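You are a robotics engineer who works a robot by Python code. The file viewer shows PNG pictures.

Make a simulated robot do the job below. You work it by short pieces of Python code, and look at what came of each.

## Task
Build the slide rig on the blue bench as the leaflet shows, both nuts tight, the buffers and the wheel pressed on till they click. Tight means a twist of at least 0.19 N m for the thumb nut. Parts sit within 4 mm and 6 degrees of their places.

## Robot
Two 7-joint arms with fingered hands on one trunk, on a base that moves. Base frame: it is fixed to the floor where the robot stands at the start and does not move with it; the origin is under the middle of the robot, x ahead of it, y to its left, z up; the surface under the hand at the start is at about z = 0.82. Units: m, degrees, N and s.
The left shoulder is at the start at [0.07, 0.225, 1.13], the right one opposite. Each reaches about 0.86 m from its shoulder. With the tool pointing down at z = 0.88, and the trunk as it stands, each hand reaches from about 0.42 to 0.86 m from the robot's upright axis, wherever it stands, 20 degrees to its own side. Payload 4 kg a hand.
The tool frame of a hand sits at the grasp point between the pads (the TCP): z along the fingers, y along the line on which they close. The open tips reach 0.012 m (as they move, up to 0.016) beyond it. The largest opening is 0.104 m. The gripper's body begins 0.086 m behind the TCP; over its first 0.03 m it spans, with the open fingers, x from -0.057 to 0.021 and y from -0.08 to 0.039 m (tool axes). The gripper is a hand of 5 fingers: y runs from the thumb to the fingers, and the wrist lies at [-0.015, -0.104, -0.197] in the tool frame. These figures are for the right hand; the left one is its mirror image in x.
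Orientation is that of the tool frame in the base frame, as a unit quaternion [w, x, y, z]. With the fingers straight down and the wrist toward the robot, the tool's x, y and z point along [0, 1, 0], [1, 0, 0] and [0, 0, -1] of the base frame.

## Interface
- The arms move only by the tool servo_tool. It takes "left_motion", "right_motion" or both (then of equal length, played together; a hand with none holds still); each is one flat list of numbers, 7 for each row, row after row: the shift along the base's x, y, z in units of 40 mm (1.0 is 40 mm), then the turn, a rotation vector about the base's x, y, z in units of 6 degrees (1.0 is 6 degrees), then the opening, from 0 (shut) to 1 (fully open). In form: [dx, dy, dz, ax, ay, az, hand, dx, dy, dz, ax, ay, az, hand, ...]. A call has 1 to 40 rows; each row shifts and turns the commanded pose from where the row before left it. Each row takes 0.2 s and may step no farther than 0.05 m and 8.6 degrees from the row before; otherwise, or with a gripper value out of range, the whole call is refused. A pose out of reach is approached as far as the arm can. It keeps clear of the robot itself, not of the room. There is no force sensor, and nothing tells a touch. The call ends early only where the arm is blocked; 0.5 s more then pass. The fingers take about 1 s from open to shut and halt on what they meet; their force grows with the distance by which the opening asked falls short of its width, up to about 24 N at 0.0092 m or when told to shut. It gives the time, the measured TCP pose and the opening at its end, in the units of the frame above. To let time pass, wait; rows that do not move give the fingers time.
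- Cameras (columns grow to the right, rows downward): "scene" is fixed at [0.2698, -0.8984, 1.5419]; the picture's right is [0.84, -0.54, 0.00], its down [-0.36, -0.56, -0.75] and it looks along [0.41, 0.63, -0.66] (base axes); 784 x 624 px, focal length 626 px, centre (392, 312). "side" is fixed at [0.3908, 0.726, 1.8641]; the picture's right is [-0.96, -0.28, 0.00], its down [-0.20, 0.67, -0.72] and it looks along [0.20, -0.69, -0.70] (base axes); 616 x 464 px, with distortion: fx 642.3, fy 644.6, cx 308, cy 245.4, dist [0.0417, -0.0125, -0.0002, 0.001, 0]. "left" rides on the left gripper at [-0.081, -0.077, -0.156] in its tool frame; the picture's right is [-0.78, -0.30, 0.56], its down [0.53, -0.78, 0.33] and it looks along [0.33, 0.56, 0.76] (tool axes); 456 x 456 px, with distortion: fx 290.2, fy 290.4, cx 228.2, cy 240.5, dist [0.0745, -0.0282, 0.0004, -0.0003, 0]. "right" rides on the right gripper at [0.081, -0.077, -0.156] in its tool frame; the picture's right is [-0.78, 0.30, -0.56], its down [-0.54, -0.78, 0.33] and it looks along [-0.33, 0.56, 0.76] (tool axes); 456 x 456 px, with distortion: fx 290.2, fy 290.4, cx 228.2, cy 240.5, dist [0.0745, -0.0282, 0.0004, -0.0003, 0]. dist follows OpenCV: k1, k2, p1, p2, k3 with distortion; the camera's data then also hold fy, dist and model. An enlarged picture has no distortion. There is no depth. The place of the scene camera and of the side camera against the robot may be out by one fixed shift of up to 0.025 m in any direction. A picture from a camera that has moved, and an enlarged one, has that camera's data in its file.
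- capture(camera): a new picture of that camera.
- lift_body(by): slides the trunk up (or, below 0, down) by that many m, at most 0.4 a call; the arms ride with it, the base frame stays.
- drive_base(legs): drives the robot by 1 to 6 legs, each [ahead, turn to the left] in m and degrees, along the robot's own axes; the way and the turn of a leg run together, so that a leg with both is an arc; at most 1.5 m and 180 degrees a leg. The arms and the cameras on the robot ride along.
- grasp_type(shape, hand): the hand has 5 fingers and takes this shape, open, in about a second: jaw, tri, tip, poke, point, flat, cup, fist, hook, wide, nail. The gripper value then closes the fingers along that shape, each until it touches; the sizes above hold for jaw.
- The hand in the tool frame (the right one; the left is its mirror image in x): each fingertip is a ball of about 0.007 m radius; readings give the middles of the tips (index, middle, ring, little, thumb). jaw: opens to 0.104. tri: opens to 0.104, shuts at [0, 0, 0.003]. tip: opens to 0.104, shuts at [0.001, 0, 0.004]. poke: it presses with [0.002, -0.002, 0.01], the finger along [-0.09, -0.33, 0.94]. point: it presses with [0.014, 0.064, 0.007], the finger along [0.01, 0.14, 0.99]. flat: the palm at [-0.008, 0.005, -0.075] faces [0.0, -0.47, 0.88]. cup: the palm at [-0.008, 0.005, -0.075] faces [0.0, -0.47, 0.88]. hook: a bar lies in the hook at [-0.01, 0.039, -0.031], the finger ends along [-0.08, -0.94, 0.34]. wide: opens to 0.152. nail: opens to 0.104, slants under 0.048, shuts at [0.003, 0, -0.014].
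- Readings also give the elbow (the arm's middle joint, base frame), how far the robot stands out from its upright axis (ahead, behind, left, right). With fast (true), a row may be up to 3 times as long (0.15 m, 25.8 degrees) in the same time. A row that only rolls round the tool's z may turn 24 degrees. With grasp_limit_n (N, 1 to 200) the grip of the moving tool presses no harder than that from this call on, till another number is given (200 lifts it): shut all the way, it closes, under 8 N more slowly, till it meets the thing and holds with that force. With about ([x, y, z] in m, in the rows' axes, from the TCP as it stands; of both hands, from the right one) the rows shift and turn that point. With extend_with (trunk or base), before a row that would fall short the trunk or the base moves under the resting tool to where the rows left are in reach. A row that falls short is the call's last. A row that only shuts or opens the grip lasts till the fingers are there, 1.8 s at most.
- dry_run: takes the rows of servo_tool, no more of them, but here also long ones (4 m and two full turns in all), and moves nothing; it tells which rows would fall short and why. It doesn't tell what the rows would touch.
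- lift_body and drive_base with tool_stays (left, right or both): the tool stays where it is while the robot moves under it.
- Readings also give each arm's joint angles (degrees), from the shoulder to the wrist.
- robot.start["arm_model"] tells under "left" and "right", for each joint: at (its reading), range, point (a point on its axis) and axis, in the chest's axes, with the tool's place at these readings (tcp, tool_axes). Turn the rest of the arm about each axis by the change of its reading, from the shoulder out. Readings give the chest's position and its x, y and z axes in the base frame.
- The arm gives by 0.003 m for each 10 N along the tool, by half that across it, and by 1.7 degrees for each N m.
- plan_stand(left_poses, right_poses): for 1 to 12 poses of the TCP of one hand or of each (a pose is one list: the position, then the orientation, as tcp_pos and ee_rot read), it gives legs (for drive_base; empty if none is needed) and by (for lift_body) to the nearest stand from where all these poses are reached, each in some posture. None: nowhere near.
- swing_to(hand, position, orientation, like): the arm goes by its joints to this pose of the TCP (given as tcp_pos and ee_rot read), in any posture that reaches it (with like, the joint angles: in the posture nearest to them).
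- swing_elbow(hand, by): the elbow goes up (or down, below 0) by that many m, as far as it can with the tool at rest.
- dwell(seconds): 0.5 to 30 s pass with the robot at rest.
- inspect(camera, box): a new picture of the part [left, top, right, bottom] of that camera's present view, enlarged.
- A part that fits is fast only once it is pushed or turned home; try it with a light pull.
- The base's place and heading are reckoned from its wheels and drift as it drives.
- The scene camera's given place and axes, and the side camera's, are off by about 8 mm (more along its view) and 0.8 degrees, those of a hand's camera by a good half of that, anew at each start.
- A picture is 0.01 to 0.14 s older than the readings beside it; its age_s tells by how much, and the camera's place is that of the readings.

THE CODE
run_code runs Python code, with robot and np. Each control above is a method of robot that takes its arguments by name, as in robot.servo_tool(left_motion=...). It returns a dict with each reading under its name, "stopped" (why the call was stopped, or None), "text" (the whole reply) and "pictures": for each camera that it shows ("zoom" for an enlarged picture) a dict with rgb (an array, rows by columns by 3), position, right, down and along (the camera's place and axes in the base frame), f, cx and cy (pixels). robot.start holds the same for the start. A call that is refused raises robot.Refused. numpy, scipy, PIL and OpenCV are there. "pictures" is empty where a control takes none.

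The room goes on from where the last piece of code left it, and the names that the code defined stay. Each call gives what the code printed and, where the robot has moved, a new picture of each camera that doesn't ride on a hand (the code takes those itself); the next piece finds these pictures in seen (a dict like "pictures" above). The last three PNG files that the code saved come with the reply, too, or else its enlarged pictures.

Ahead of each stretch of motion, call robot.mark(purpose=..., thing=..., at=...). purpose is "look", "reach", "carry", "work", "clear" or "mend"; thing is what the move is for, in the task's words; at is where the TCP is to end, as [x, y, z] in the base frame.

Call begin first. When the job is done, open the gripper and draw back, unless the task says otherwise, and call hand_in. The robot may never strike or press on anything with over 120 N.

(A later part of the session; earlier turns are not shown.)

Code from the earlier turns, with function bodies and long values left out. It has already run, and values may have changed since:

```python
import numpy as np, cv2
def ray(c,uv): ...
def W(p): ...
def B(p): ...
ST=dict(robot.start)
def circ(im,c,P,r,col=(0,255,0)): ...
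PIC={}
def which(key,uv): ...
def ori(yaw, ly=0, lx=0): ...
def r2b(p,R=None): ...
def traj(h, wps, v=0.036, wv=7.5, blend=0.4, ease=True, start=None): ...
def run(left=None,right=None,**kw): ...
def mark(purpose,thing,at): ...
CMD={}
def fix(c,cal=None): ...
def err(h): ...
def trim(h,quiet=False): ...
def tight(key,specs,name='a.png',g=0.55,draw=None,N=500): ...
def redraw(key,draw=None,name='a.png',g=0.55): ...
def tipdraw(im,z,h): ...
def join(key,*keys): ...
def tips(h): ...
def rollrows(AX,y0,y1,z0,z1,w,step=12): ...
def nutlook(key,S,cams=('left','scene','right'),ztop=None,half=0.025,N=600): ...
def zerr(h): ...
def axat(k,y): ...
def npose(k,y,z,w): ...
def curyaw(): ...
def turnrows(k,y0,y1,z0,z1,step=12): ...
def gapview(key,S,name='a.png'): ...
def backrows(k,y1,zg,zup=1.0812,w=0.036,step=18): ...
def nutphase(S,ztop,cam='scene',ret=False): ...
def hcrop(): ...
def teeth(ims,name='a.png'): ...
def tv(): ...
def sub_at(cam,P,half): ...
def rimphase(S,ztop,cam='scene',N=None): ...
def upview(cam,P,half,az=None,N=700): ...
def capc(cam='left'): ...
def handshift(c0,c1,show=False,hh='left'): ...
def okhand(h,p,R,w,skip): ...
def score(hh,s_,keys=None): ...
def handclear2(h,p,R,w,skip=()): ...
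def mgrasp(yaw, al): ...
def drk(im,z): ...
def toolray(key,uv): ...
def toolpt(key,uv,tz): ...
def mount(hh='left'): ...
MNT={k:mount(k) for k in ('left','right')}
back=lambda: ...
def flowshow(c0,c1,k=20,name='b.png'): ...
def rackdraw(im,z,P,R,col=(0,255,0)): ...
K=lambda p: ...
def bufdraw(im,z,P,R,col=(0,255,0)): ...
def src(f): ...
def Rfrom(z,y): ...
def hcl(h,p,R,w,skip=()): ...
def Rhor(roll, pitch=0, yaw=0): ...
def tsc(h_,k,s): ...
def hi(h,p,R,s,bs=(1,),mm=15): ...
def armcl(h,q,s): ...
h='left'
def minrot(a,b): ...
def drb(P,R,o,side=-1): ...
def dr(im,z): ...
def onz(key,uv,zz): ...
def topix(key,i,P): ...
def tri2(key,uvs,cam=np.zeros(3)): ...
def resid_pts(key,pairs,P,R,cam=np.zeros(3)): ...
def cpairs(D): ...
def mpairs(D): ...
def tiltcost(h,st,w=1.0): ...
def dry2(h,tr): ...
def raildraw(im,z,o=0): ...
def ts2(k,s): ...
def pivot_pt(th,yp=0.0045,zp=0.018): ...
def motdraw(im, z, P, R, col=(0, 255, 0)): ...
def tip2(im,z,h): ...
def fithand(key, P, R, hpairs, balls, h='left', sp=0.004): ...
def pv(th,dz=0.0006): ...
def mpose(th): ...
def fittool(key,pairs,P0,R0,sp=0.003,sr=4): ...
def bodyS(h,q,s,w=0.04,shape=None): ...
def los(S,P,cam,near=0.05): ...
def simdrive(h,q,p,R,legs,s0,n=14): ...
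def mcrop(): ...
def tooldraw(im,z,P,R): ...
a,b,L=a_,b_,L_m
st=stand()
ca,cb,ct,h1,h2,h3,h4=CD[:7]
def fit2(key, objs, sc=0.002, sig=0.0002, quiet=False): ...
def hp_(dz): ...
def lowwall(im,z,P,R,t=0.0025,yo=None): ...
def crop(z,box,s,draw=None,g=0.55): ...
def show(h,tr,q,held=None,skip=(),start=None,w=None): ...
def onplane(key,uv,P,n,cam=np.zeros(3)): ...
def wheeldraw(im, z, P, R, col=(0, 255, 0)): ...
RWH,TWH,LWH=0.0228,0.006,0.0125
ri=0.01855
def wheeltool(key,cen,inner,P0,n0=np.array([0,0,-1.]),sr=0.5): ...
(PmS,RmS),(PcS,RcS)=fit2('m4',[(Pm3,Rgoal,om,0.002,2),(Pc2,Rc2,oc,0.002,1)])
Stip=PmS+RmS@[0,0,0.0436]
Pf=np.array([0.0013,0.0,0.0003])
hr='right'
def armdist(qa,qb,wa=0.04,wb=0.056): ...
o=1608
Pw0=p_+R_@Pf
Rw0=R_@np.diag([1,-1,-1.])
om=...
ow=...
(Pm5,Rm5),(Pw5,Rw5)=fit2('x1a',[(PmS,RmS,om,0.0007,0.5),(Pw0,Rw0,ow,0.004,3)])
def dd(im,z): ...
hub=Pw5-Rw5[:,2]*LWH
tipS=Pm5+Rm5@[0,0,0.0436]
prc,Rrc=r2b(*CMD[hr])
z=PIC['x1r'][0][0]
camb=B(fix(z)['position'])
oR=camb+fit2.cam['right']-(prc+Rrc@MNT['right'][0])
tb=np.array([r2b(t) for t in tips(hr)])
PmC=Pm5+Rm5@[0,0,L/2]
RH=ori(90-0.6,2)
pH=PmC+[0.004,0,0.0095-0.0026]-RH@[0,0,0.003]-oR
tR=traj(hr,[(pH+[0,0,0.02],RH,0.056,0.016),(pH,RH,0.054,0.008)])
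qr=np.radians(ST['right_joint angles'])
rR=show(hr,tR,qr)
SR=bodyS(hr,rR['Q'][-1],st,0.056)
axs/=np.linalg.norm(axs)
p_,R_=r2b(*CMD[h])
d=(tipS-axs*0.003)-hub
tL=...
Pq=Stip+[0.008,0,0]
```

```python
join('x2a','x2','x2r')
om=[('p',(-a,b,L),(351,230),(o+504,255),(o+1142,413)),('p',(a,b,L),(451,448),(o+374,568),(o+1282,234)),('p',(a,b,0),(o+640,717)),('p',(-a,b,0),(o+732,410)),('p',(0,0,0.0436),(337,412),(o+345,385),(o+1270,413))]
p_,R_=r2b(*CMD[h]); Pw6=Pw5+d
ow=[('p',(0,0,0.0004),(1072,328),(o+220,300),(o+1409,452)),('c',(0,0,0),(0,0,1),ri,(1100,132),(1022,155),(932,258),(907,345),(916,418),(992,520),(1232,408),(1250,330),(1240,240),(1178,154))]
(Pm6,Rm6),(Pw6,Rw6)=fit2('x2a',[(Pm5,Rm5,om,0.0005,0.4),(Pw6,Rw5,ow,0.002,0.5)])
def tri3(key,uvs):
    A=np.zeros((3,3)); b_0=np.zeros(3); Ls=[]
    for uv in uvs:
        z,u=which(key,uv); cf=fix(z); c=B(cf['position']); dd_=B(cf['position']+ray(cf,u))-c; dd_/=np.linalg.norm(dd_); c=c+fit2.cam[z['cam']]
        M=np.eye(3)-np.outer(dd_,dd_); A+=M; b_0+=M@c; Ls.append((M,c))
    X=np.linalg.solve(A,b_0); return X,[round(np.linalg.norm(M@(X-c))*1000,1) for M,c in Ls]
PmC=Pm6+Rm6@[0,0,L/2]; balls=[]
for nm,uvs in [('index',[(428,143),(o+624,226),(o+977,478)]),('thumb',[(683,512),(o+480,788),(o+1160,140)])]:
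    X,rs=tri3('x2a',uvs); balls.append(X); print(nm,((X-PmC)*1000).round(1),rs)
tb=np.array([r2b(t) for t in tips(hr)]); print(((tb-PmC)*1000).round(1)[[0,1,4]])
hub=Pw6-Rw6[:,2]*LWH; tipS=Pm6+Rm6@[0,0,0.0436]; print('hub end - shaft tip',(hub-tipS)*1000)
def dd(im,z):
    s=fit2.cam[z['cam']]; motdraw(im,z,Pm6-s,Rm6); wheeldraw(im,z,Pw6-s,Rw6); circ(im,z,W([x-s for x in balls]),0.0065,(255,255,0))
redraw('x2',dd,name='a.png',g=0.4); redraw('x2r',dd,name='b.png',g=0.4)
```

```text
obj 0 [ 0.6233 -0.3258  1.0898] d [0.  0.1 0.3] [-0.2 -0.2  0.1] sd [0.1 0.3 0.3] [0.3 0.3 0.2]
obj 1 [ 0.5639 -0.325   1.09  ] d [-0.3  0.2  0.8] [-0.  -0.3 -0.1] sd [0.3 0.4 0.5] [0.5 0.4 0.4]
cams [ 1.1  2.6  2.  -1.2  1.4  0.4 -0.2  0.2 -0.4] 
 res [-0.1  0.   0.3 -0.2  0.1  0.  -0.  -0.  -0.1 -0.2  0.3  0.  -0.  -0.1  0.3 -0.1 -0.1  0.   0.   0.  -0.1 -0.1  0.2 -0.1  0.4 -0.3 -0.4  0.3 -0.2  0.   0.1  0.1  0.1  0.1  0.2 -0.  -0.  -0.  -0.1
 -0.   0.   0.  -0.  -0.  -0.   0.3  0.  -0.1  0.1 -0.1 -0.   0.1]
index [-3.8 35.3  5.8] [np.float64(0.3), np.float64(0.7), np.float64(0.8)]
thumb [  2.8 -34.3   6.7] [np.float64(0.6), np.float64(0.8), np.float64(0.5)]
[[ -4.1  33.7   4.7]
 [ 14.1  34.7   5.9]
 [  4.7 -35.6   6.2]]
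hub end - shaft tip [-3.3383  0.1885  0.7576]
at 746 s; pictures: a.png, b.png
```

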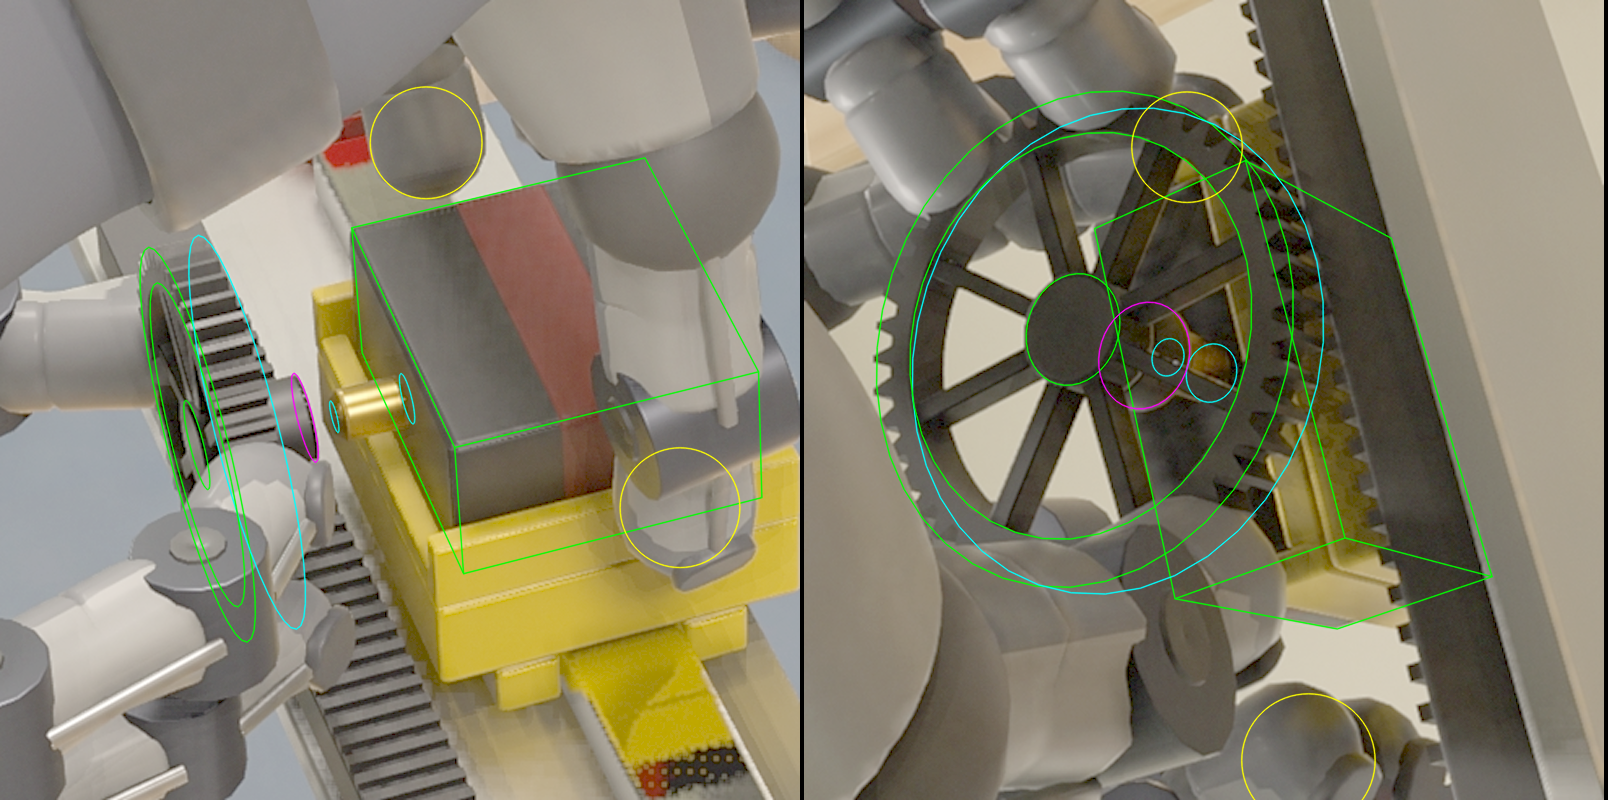

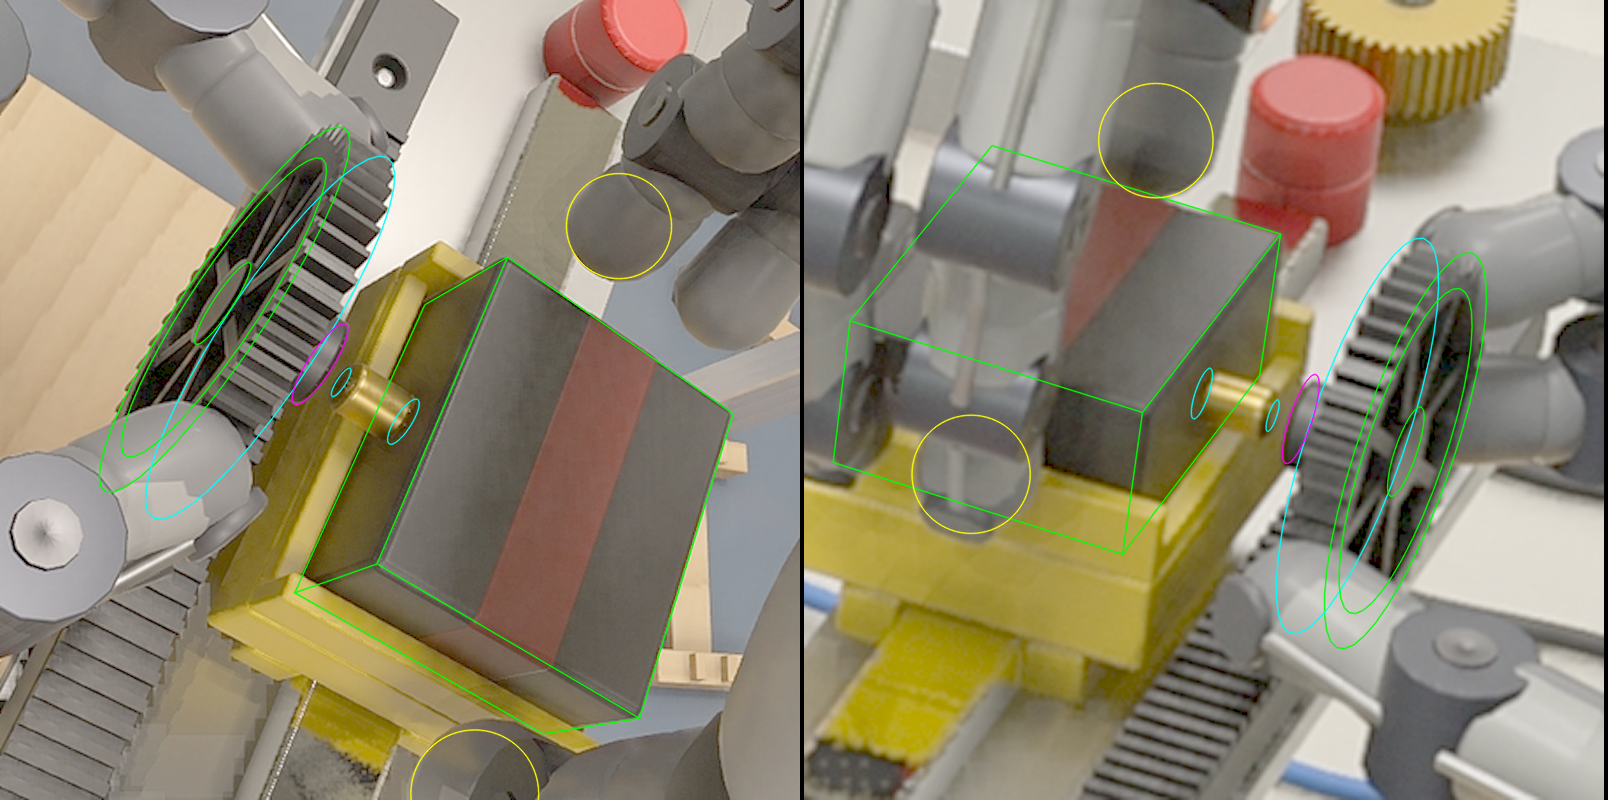

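```python
prc,Rrc=r2b(*CMD[hr]); prc=prc+[0,0,0.0007]
mark('reach','motor',prc)
run(right=[(prc,Rrc,0.05),(prc,Rrc,0.0)],grasp_limit_n=200); err(hr)
tight('x3',[('scene',Pq,0.045),('left',Pq,0.04)],name='a.png',N=800,g=0.45)
tight('x3r',[('right',Pq,0.045),('side',Pq,0.045)],name='b.png',N=800,g=0.45)
tb=np.array([r2b(t) for t in tips(hr)]); print(((tb-PmC)*1000).round(1)[[0,1,4]])
```

```text
right t=747.5 tcp [ 0.6093 -0.326   1.0991] err mm [-1.1  0.2 -0.6] deg [-0.04  0.1  -0.15] w 0.0367 q [69.7, 12.5, -50.5, 56.9, 89.7, -95.7, -74.9] el [ 0.316 -0.455  1.225]
right reading-cmd (bench axes) [[-1.1, 0.2, -0.6], [0.3, -0.5, -0.8], [0.8, 1.4, -0.3]] mean [-0.   0.4 -0.6]
[[ -4.5  24.6   5.4]
 [ 14.2  24.3   5. ]
 [  4.1 -25.7   7. ]]
at 748 s; pictures: scene, side, a.png, b.png
```

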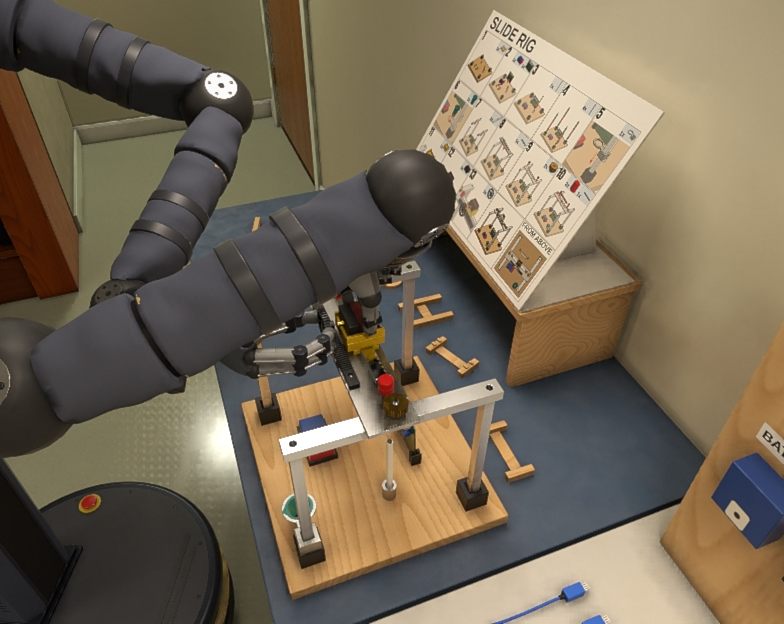

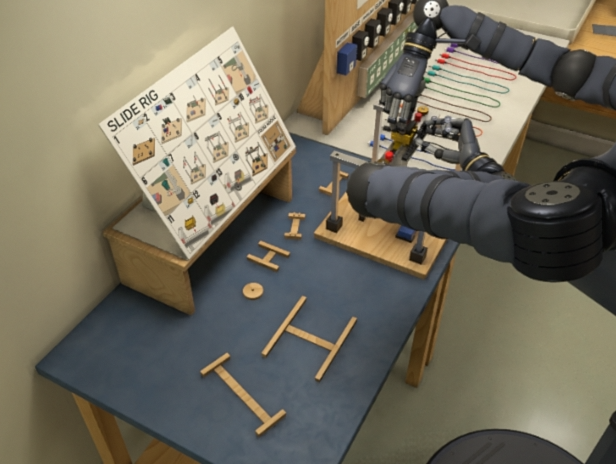

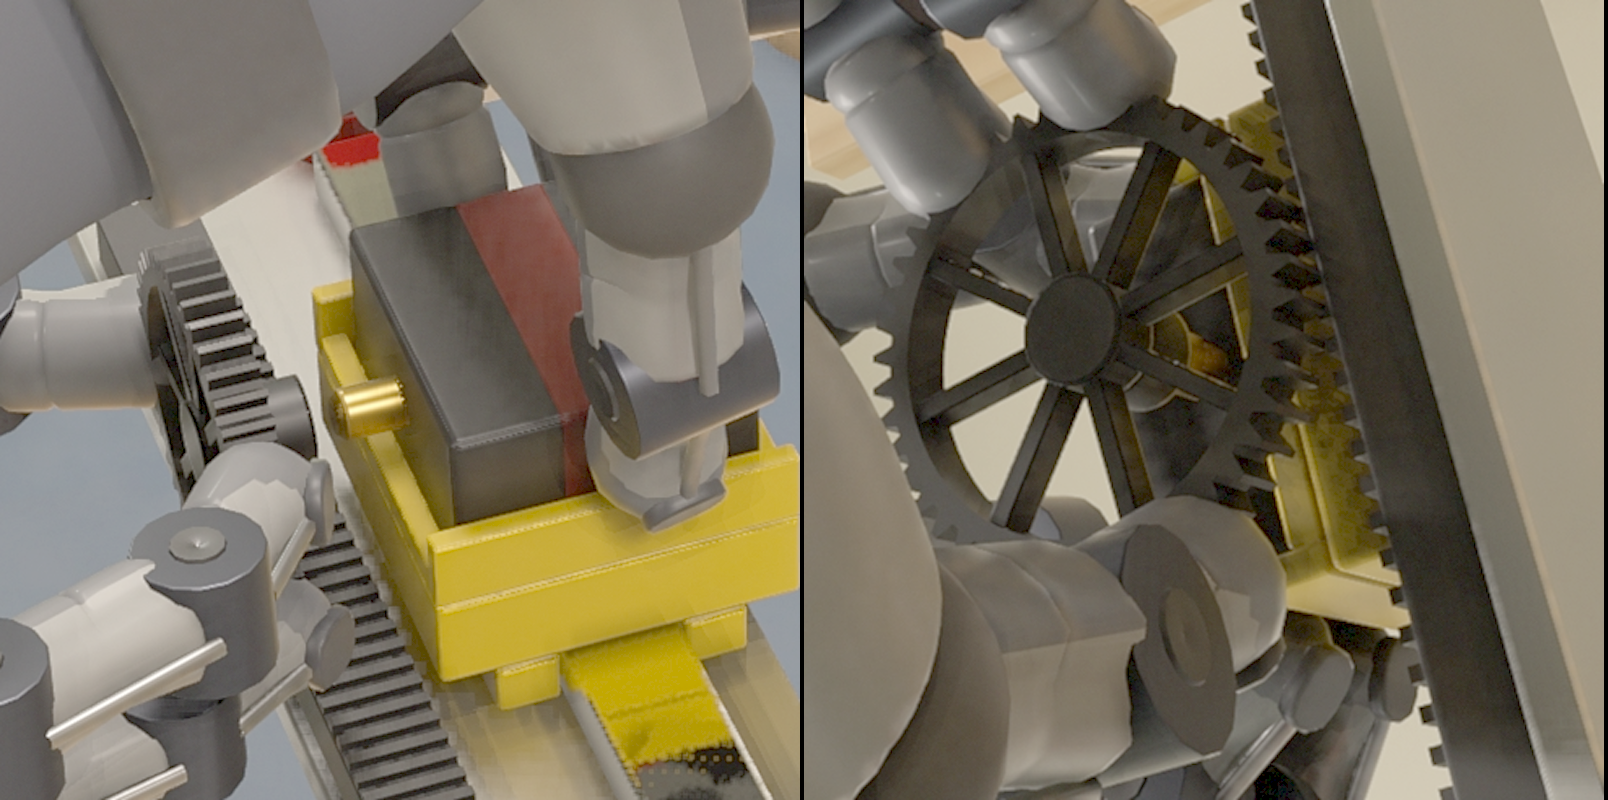

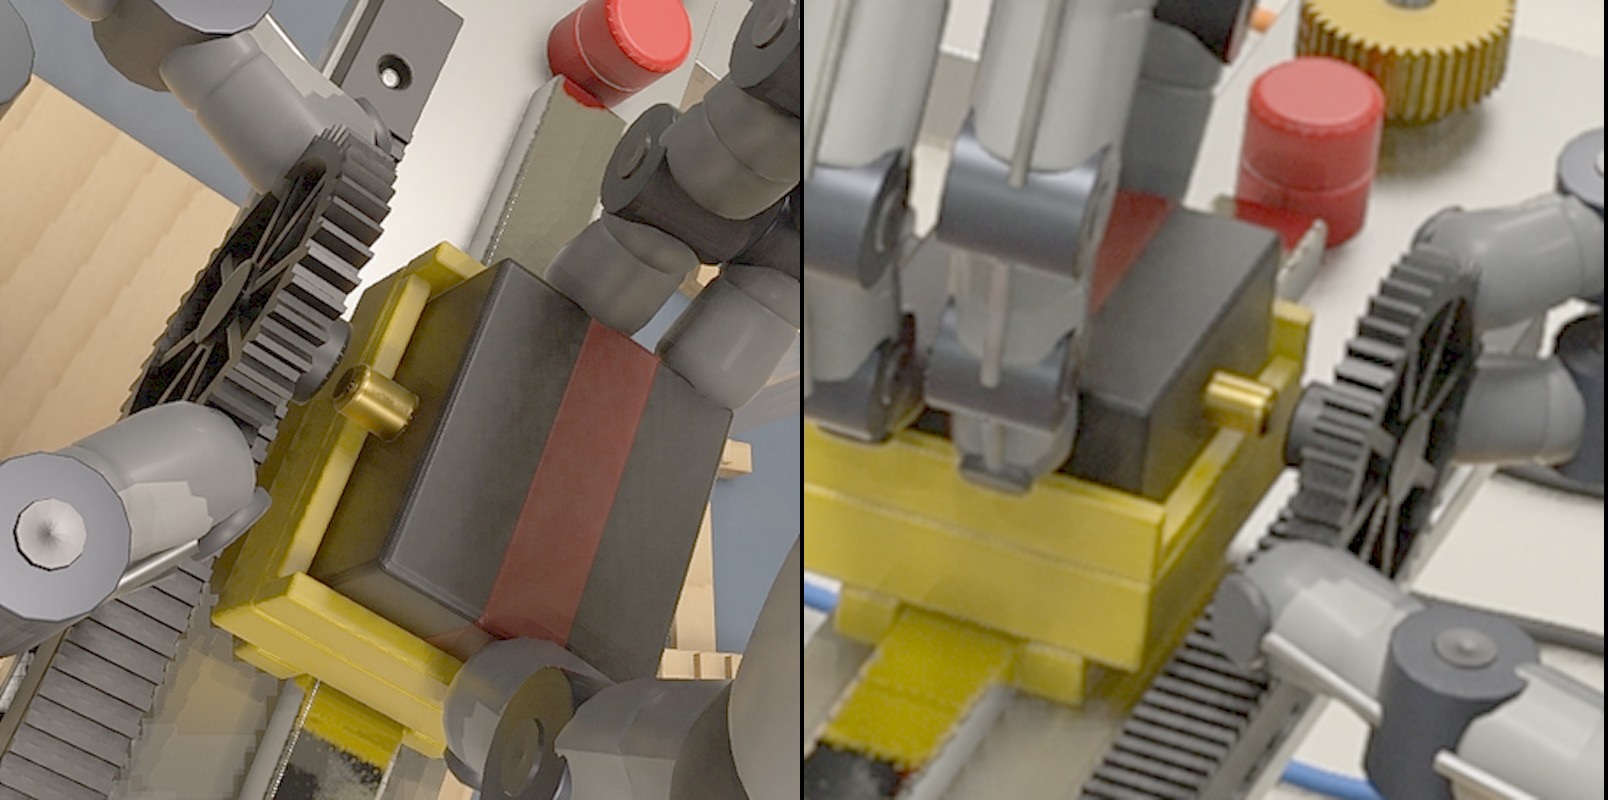

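```python
p_,R_=r2b(*CMD[h]); lat=np.array([0,-0.00015,-0.0006]); pA=p_+lat+axs*0.0033   # hub end level with the shaft tip
tL=[(pA+axs*s/1000,R_,0.0) for s in (-2.2,-0.6,1.0,2.7,4.2)]
mark('work','wheel',pA+axs*0.007)
run(left=tL); err(h)
def shots(k):
    tight(k,[('scene',Pq,0.035),('right',Pq,0.035)],name='a.png',N=800,g=0.45)
    tight(k+'r',[('left',Pq,0.04),('side',Pq,0.035)],name='b.png',N=800,g=0.45)
shots('x4')
```

```text
left t=748.9 tcp [ 0.5697 -0.3266  1.0841] err mm [-0.8 -0.4 -1.5] deg [-0.16  0.07  0.08] w 0.0326 q [68.9, 6.6, -113.2, 99.0, -31.3, -90.4, 26.7] el [0.529 0.026 1.2  ]
left reading-cmd (bench axes) [[-0.8, -0.4, -1.5], [-0.3, 0.5, 0.4], [1.0, 1.5, -0.4]] mean [-0.   0.6 -0.5]
at 749 s; pictures: scene, side, a.png, b.png
```

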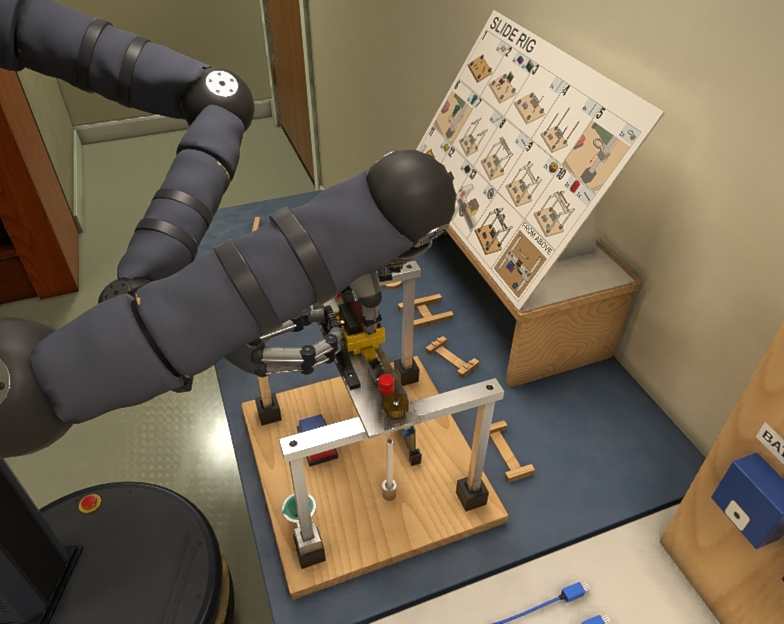

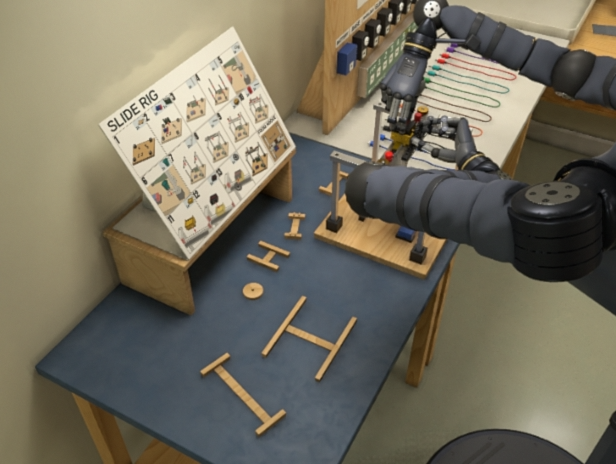

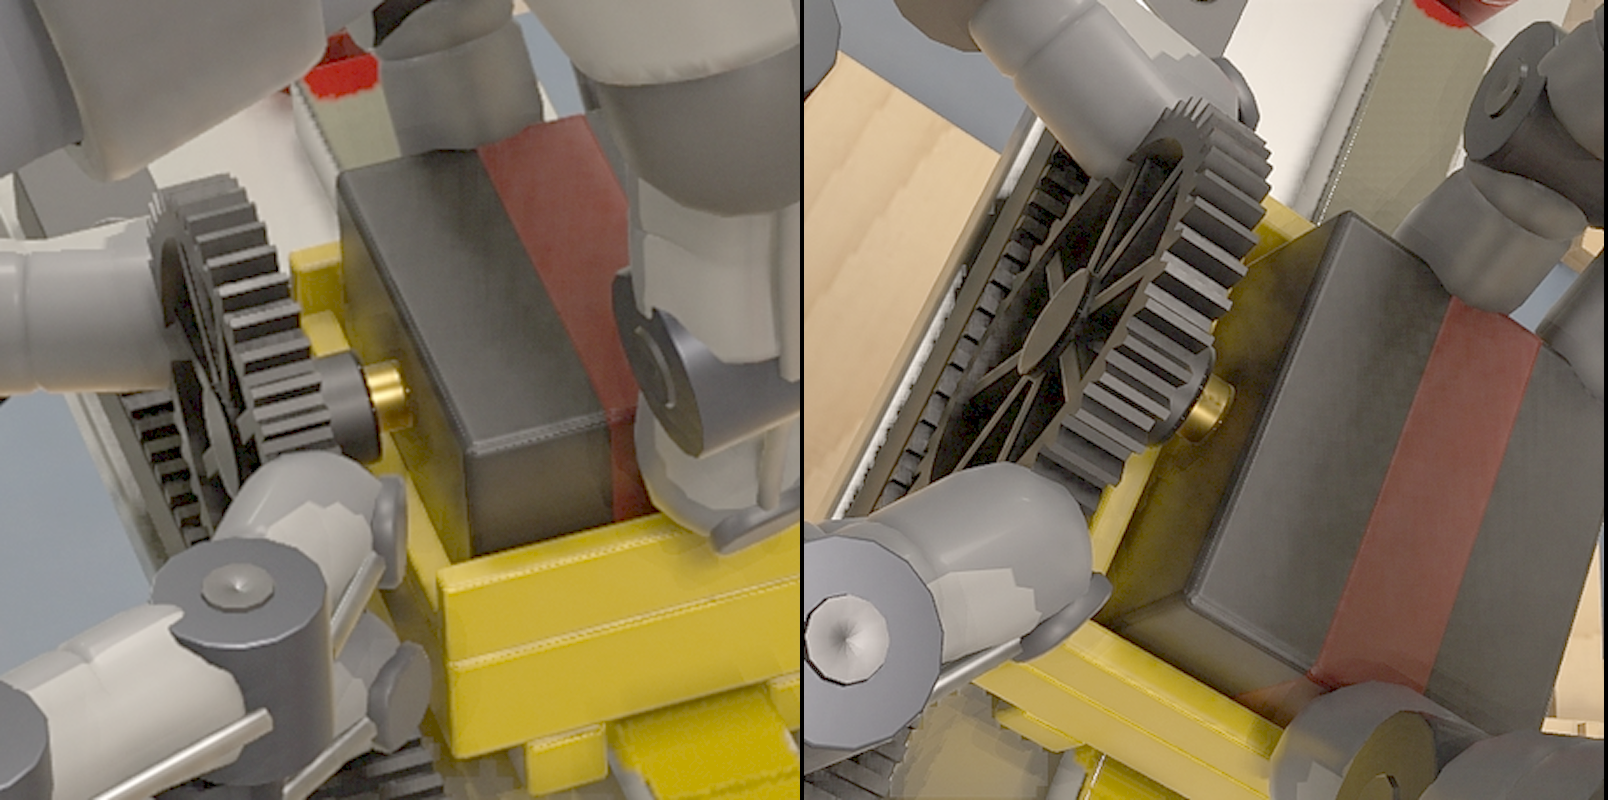

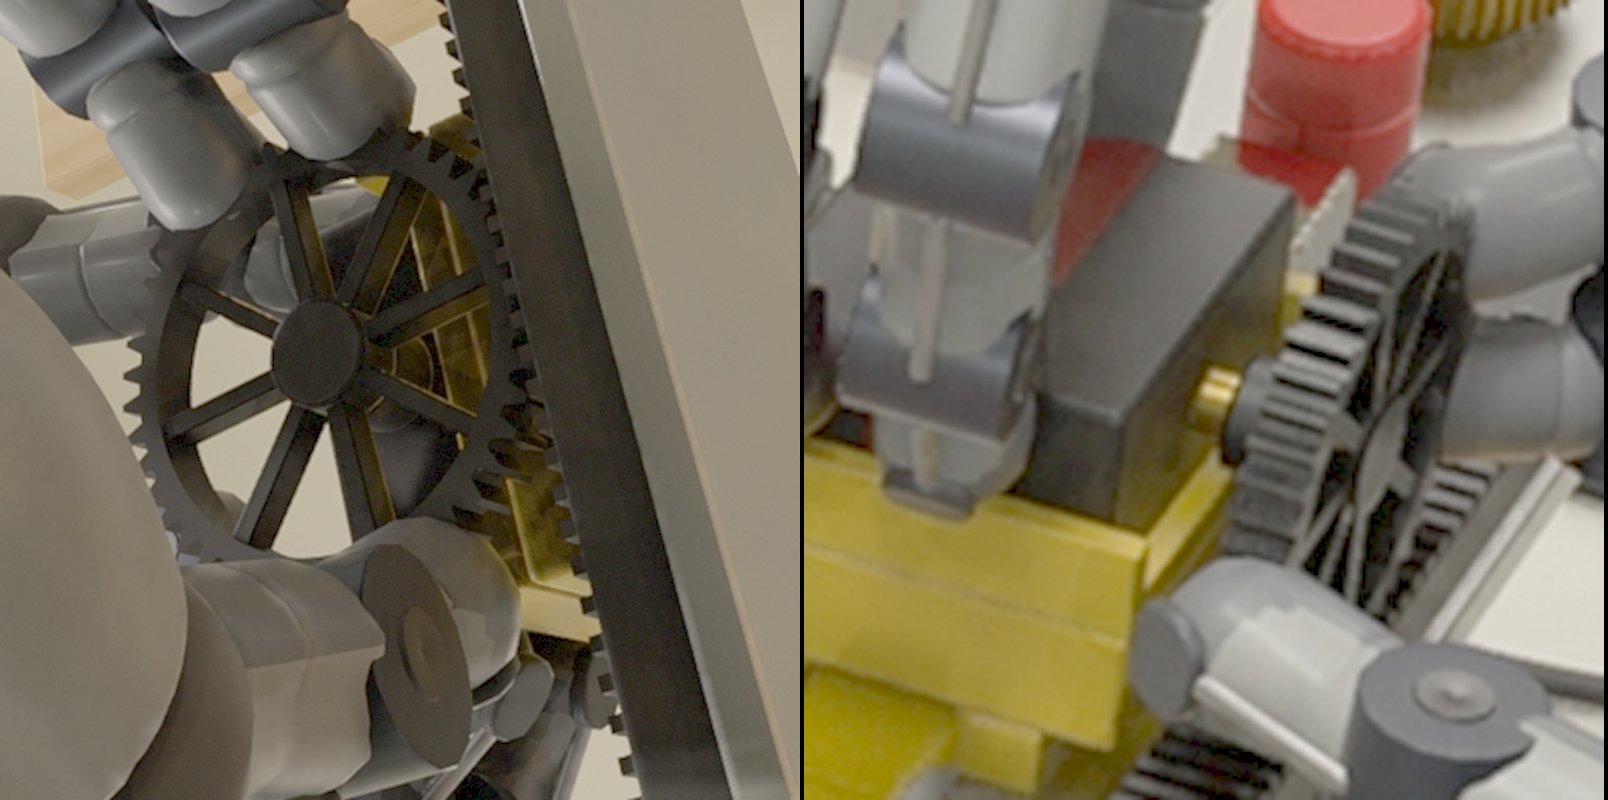

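```python
join('x4a','x4','x4r')
p_,R_=r2b(*CMD[h]); tb=np.array([r2b(t) for t in tips(h)]); print(((tb-p_)@R_*1000).round(1)[[0,1,4]])
om=[('p',(-a,b,L),(337,176),(1347,208),(o+1118,424)),('p',(a,b,L),(467,455),(1183,599),(o+1296,188))]
Pw7=Pw6+lat+axs*0.0075
ow=[('p',(0,0,0.0004),(o+317,352),(1054,323),(o+1380,462)),('c',(0,0,0),(0,0,1),ri,*[(o+x,y) for x,y in [(345,156+18),(270,180),(183,283),(157,370),(166,440),(238,542),(475,428),(492,355),(484,268),(420,178)][1:]])]
oc=[('p',(-ca,cb,h4),(443,583)),('p',(-ca,cb,h2),(448,664)),('p',(-ca,cb,h1),(454,761)),('p',(ca,cb,h4),(288,252),(o+1141,553)),('p',(ca,cb,h1),(o+1113,752))]
(Pm7,Rm7),(Pw7,Rw7),(Pc7,Rc7)=fit2('x4a',[(Pm6,Rm6,om,0.0005,0.4),(Pw7,Rw6,ow,0.002,0.5),(PcS,RcS,oc,0.001,0.5)])
hub=Pw7-Rw7[:,2]*LWH; face=Pm7+Rm7@[0,0,L]; print('hub end - motor face',(hub-face)*1000)
bl=[]
for nm,uvs in [('middle',[(325,520),(1010,540),(o+190,172)]),('thumb',[(o+1200,632),(o+445,598)]),('index',[(352,685),(o+345,103)])]:
    X,rs=tri3('x4a',uvs); bl.append(X); print(nm,'in carriage frame',(Rc7.T@(X-Pc7)*1000).round(1),'from wheel face',((X-Pw7)*1000).round(1),rs)
print((((tb+Pw7-(p_+R_@Pf))-Pc7)@Rc7*1000).round(1)[[0,1,4]])
def dd(im,z):
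    s=fit2.cam[z['cam']]; motdraw(im,z,Pm7-s,Rm7); wheeldraw(im,z,Pw7-s,Rw7); circ(im,z,W([x-s for x in bl]),0.007,(255,255,0))
redraw('x4',dd,name='a.png',g=0.4); redraw('x4r',dd,name='b.png',g=0.4)
```

```text
[[ -8.6  21.9   3.7]
 [  7.6  24.5   3. ]
 [ -0.5 -26.7   2.5]]
obj 0 [ 0.6233 -0.3256  1.0899] d [-0.   0.3  0.1] [-0.3  0.  -0.1] sd [0.2 0.3 0.3] [0.3 0.4 0.2]
obj 1 [ 0.5717 -0.3251  1.0886] d [ 0.3  0.1 -0.8] [-0.   0.1  0.1] sd [0.3 0.4 0.5] [0.5 0.4 0.4]
obj 2 [ 0.6053 -0.3259  1.0616] d [ 0.1 -0.1  0.4] [-0.4  0.1 -0.3] sd [0.2 0.4 0.3] [0.3 0.4 0.2]
cams [ 1.8  1.2  1.5 -1.4  0.9  0.7 -0.3 -0.1 -0. ] 
 res [ 0.  -0.   0.1 -0.1  0.1 -0.   0.   0.1 -0.1 -0.   0.1 -0.1 -0.  -0.   0.1  0.1  0.1  0.1  0.1  0.1  0.  -0.1 -0.1 -0.  -0.1  0.1 -0.   0.1 -0.2  0.2 -0.   0.1 -0.  -0.1 -0.   0.2 -0.  -0.3  0.1
  0.  -0.   0.   0.   0.2 -0.  -0.1  0.1 -0.1  0.   0.1 -0.1  0.  -0.1  0. ]
hub end - motor face [-3.9973 -0.0859 -0.9073]
middle in carriage frame [-23.4  32.2  38.1] from wheel face [  1.4 -23.6  11.6] [np.float64(0.8), np.float64(0.9), np.float64(0.6)]
thumb in carriage frame [24.2 28.2 22.3] from wheel face [ 5.6 23.8 -4.9] [np.float64(0.3), np.float64(0.3)]
index in carriage frame [-24.4  30.3  19.8] from wheel face [  3.2 -24.8  -6.7] [np.float64(0.2), np.float64(0.2)]
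[[-22.7  30.3  19.8]
 [-23.3  31.1  36.2]
 [ 26.6  31.5  21.6]]
at 749 s; pictures: a.png, b.png
```

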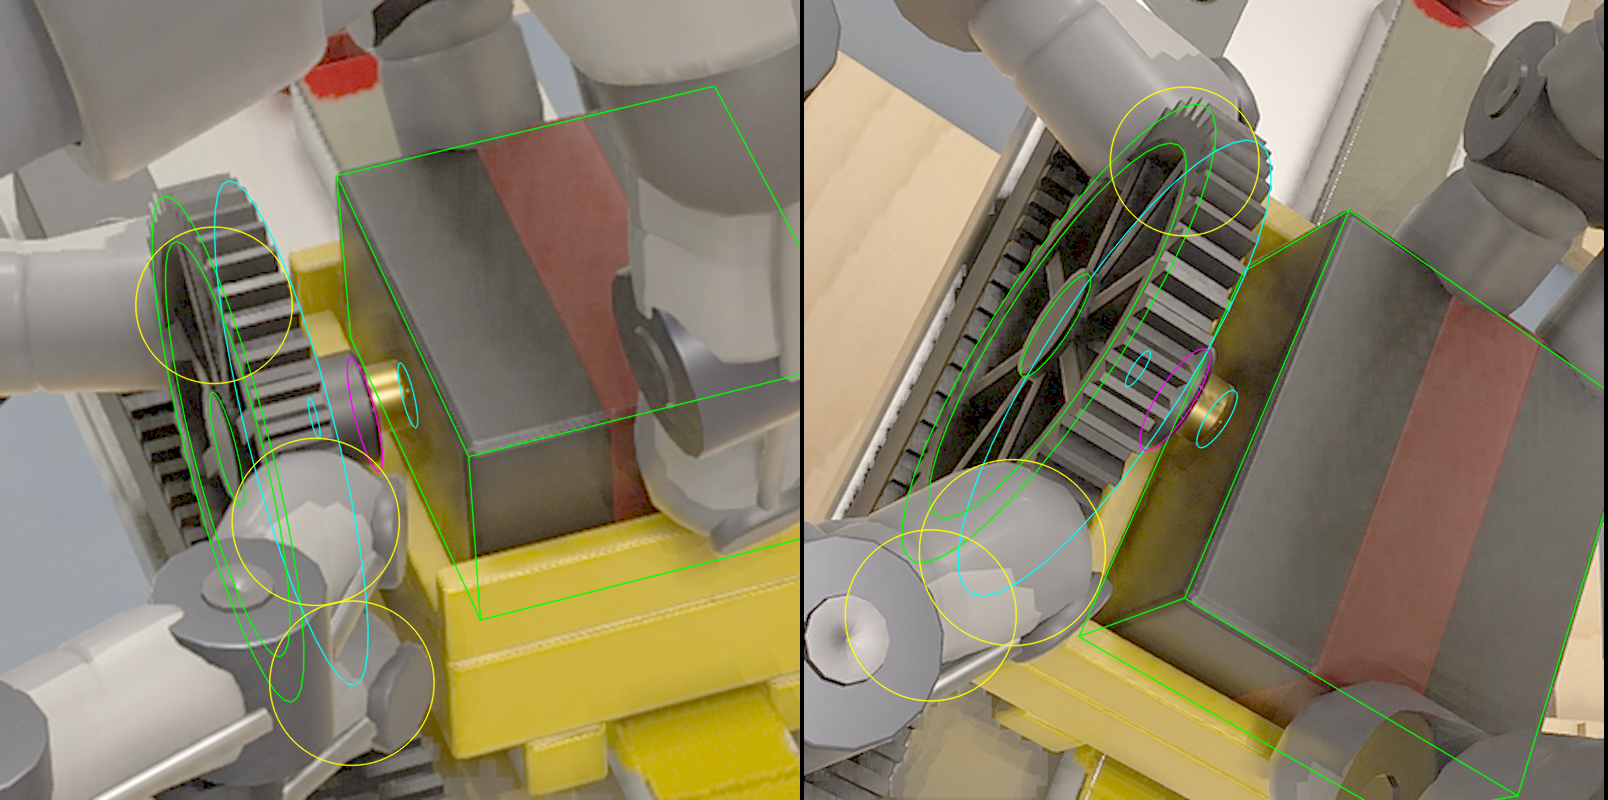

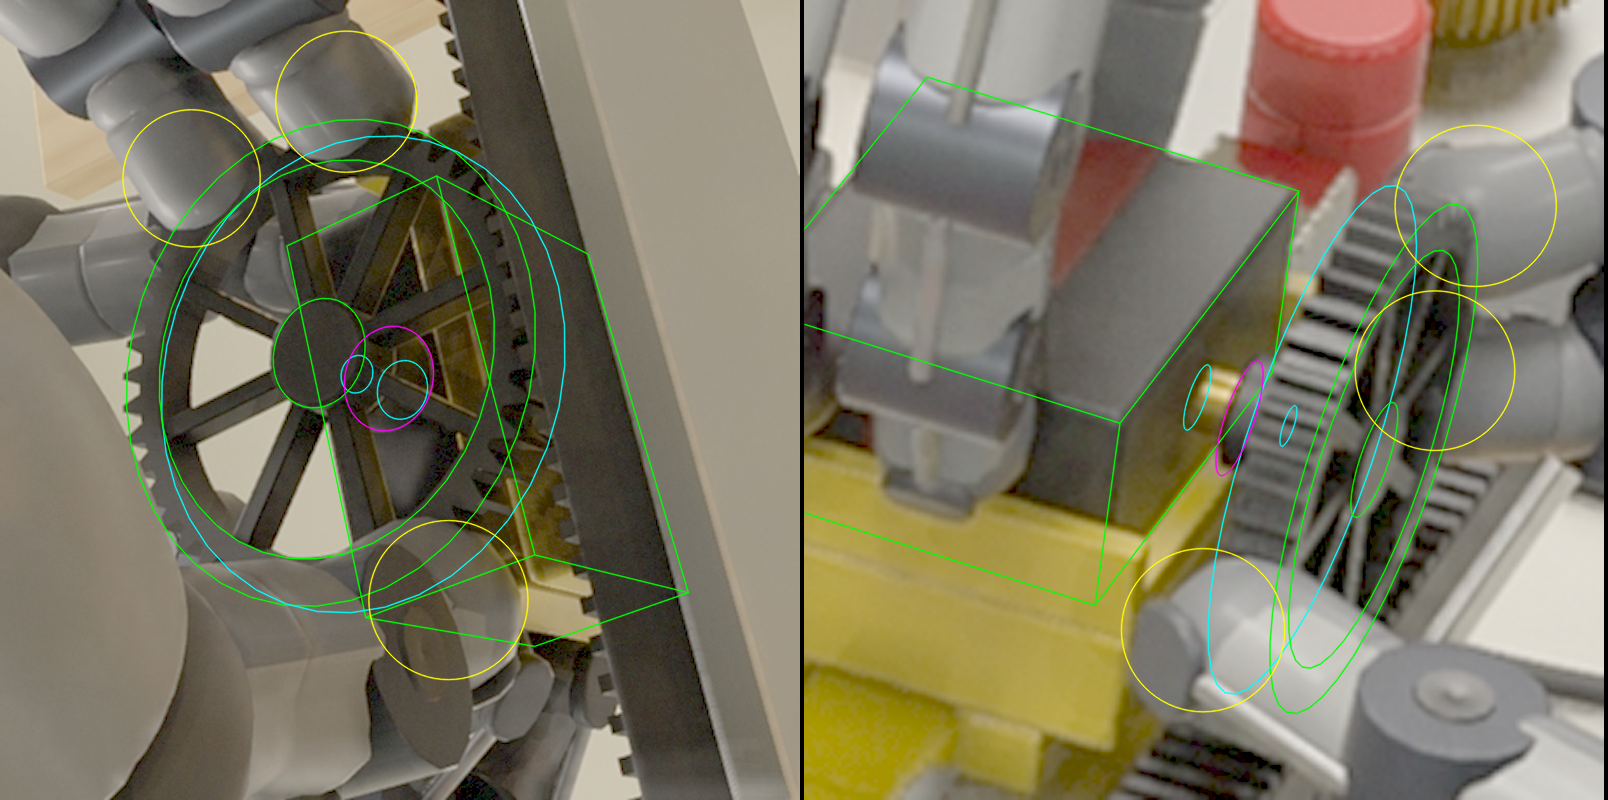

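```python
pL0,RL0=r2b(*CMD[h]); pL0=pL0+[0,0,0.0003]; pR0,RR0=r2b(*CMD[hr])
def both_(sl_,sr_,**kw):
    run(left=[(pL0+axs*s/1000,RL0,0.0) for s in sl_],right=[(pR0+axs*s/1000,RR0,0.0) for s in sr_],**kw); err(h); err(hr)
mark('work','wheel',pL0+axs*0.0035)
both_([1.5,3.0,4.7,6.4,8.0],[0,0,-0.8,-1.6,-2.4])
shots('x5')
```

```text
left t=750.2 tcp [ 0.5747 -0.3261  1.0859] err mm [-3.8  0.3 -0. ] deg [-0.01  0.23 -0.09] w 0.0325 q [69.1, 7.0, -113.0, 98.7, -31.2, -89.4, 26.9] el [0.527 0.027 1.202]
right t=750.2 tcp [ 0.6099 -0.326   1.1004] err mm [1.9 0.1 0.7] deg [-0.01 -0.13 -0.28] w 0.0327 q [69.5, 12.8, -50.4, 57.7, 89.6, -95.5, -74.5] el [ 0.315 -0.46   1.224]
left reading-cmd (bench axes) [[-3.8, 0.3, -0.0], [-3.6, 0.3, -0.7], [-2.5, 0.9, -0.6]] mean [-3.3  0.5 -0.4]
right reading-cmd (bench axes) [[1.9, 0.1, 0.7], [0.9, -1.1, 0.4], [2.6, 1.4, 0.4]] mean [1.8 0.1 0.5]
at 750 s; pictures: scene, side, a.png, b.png
```

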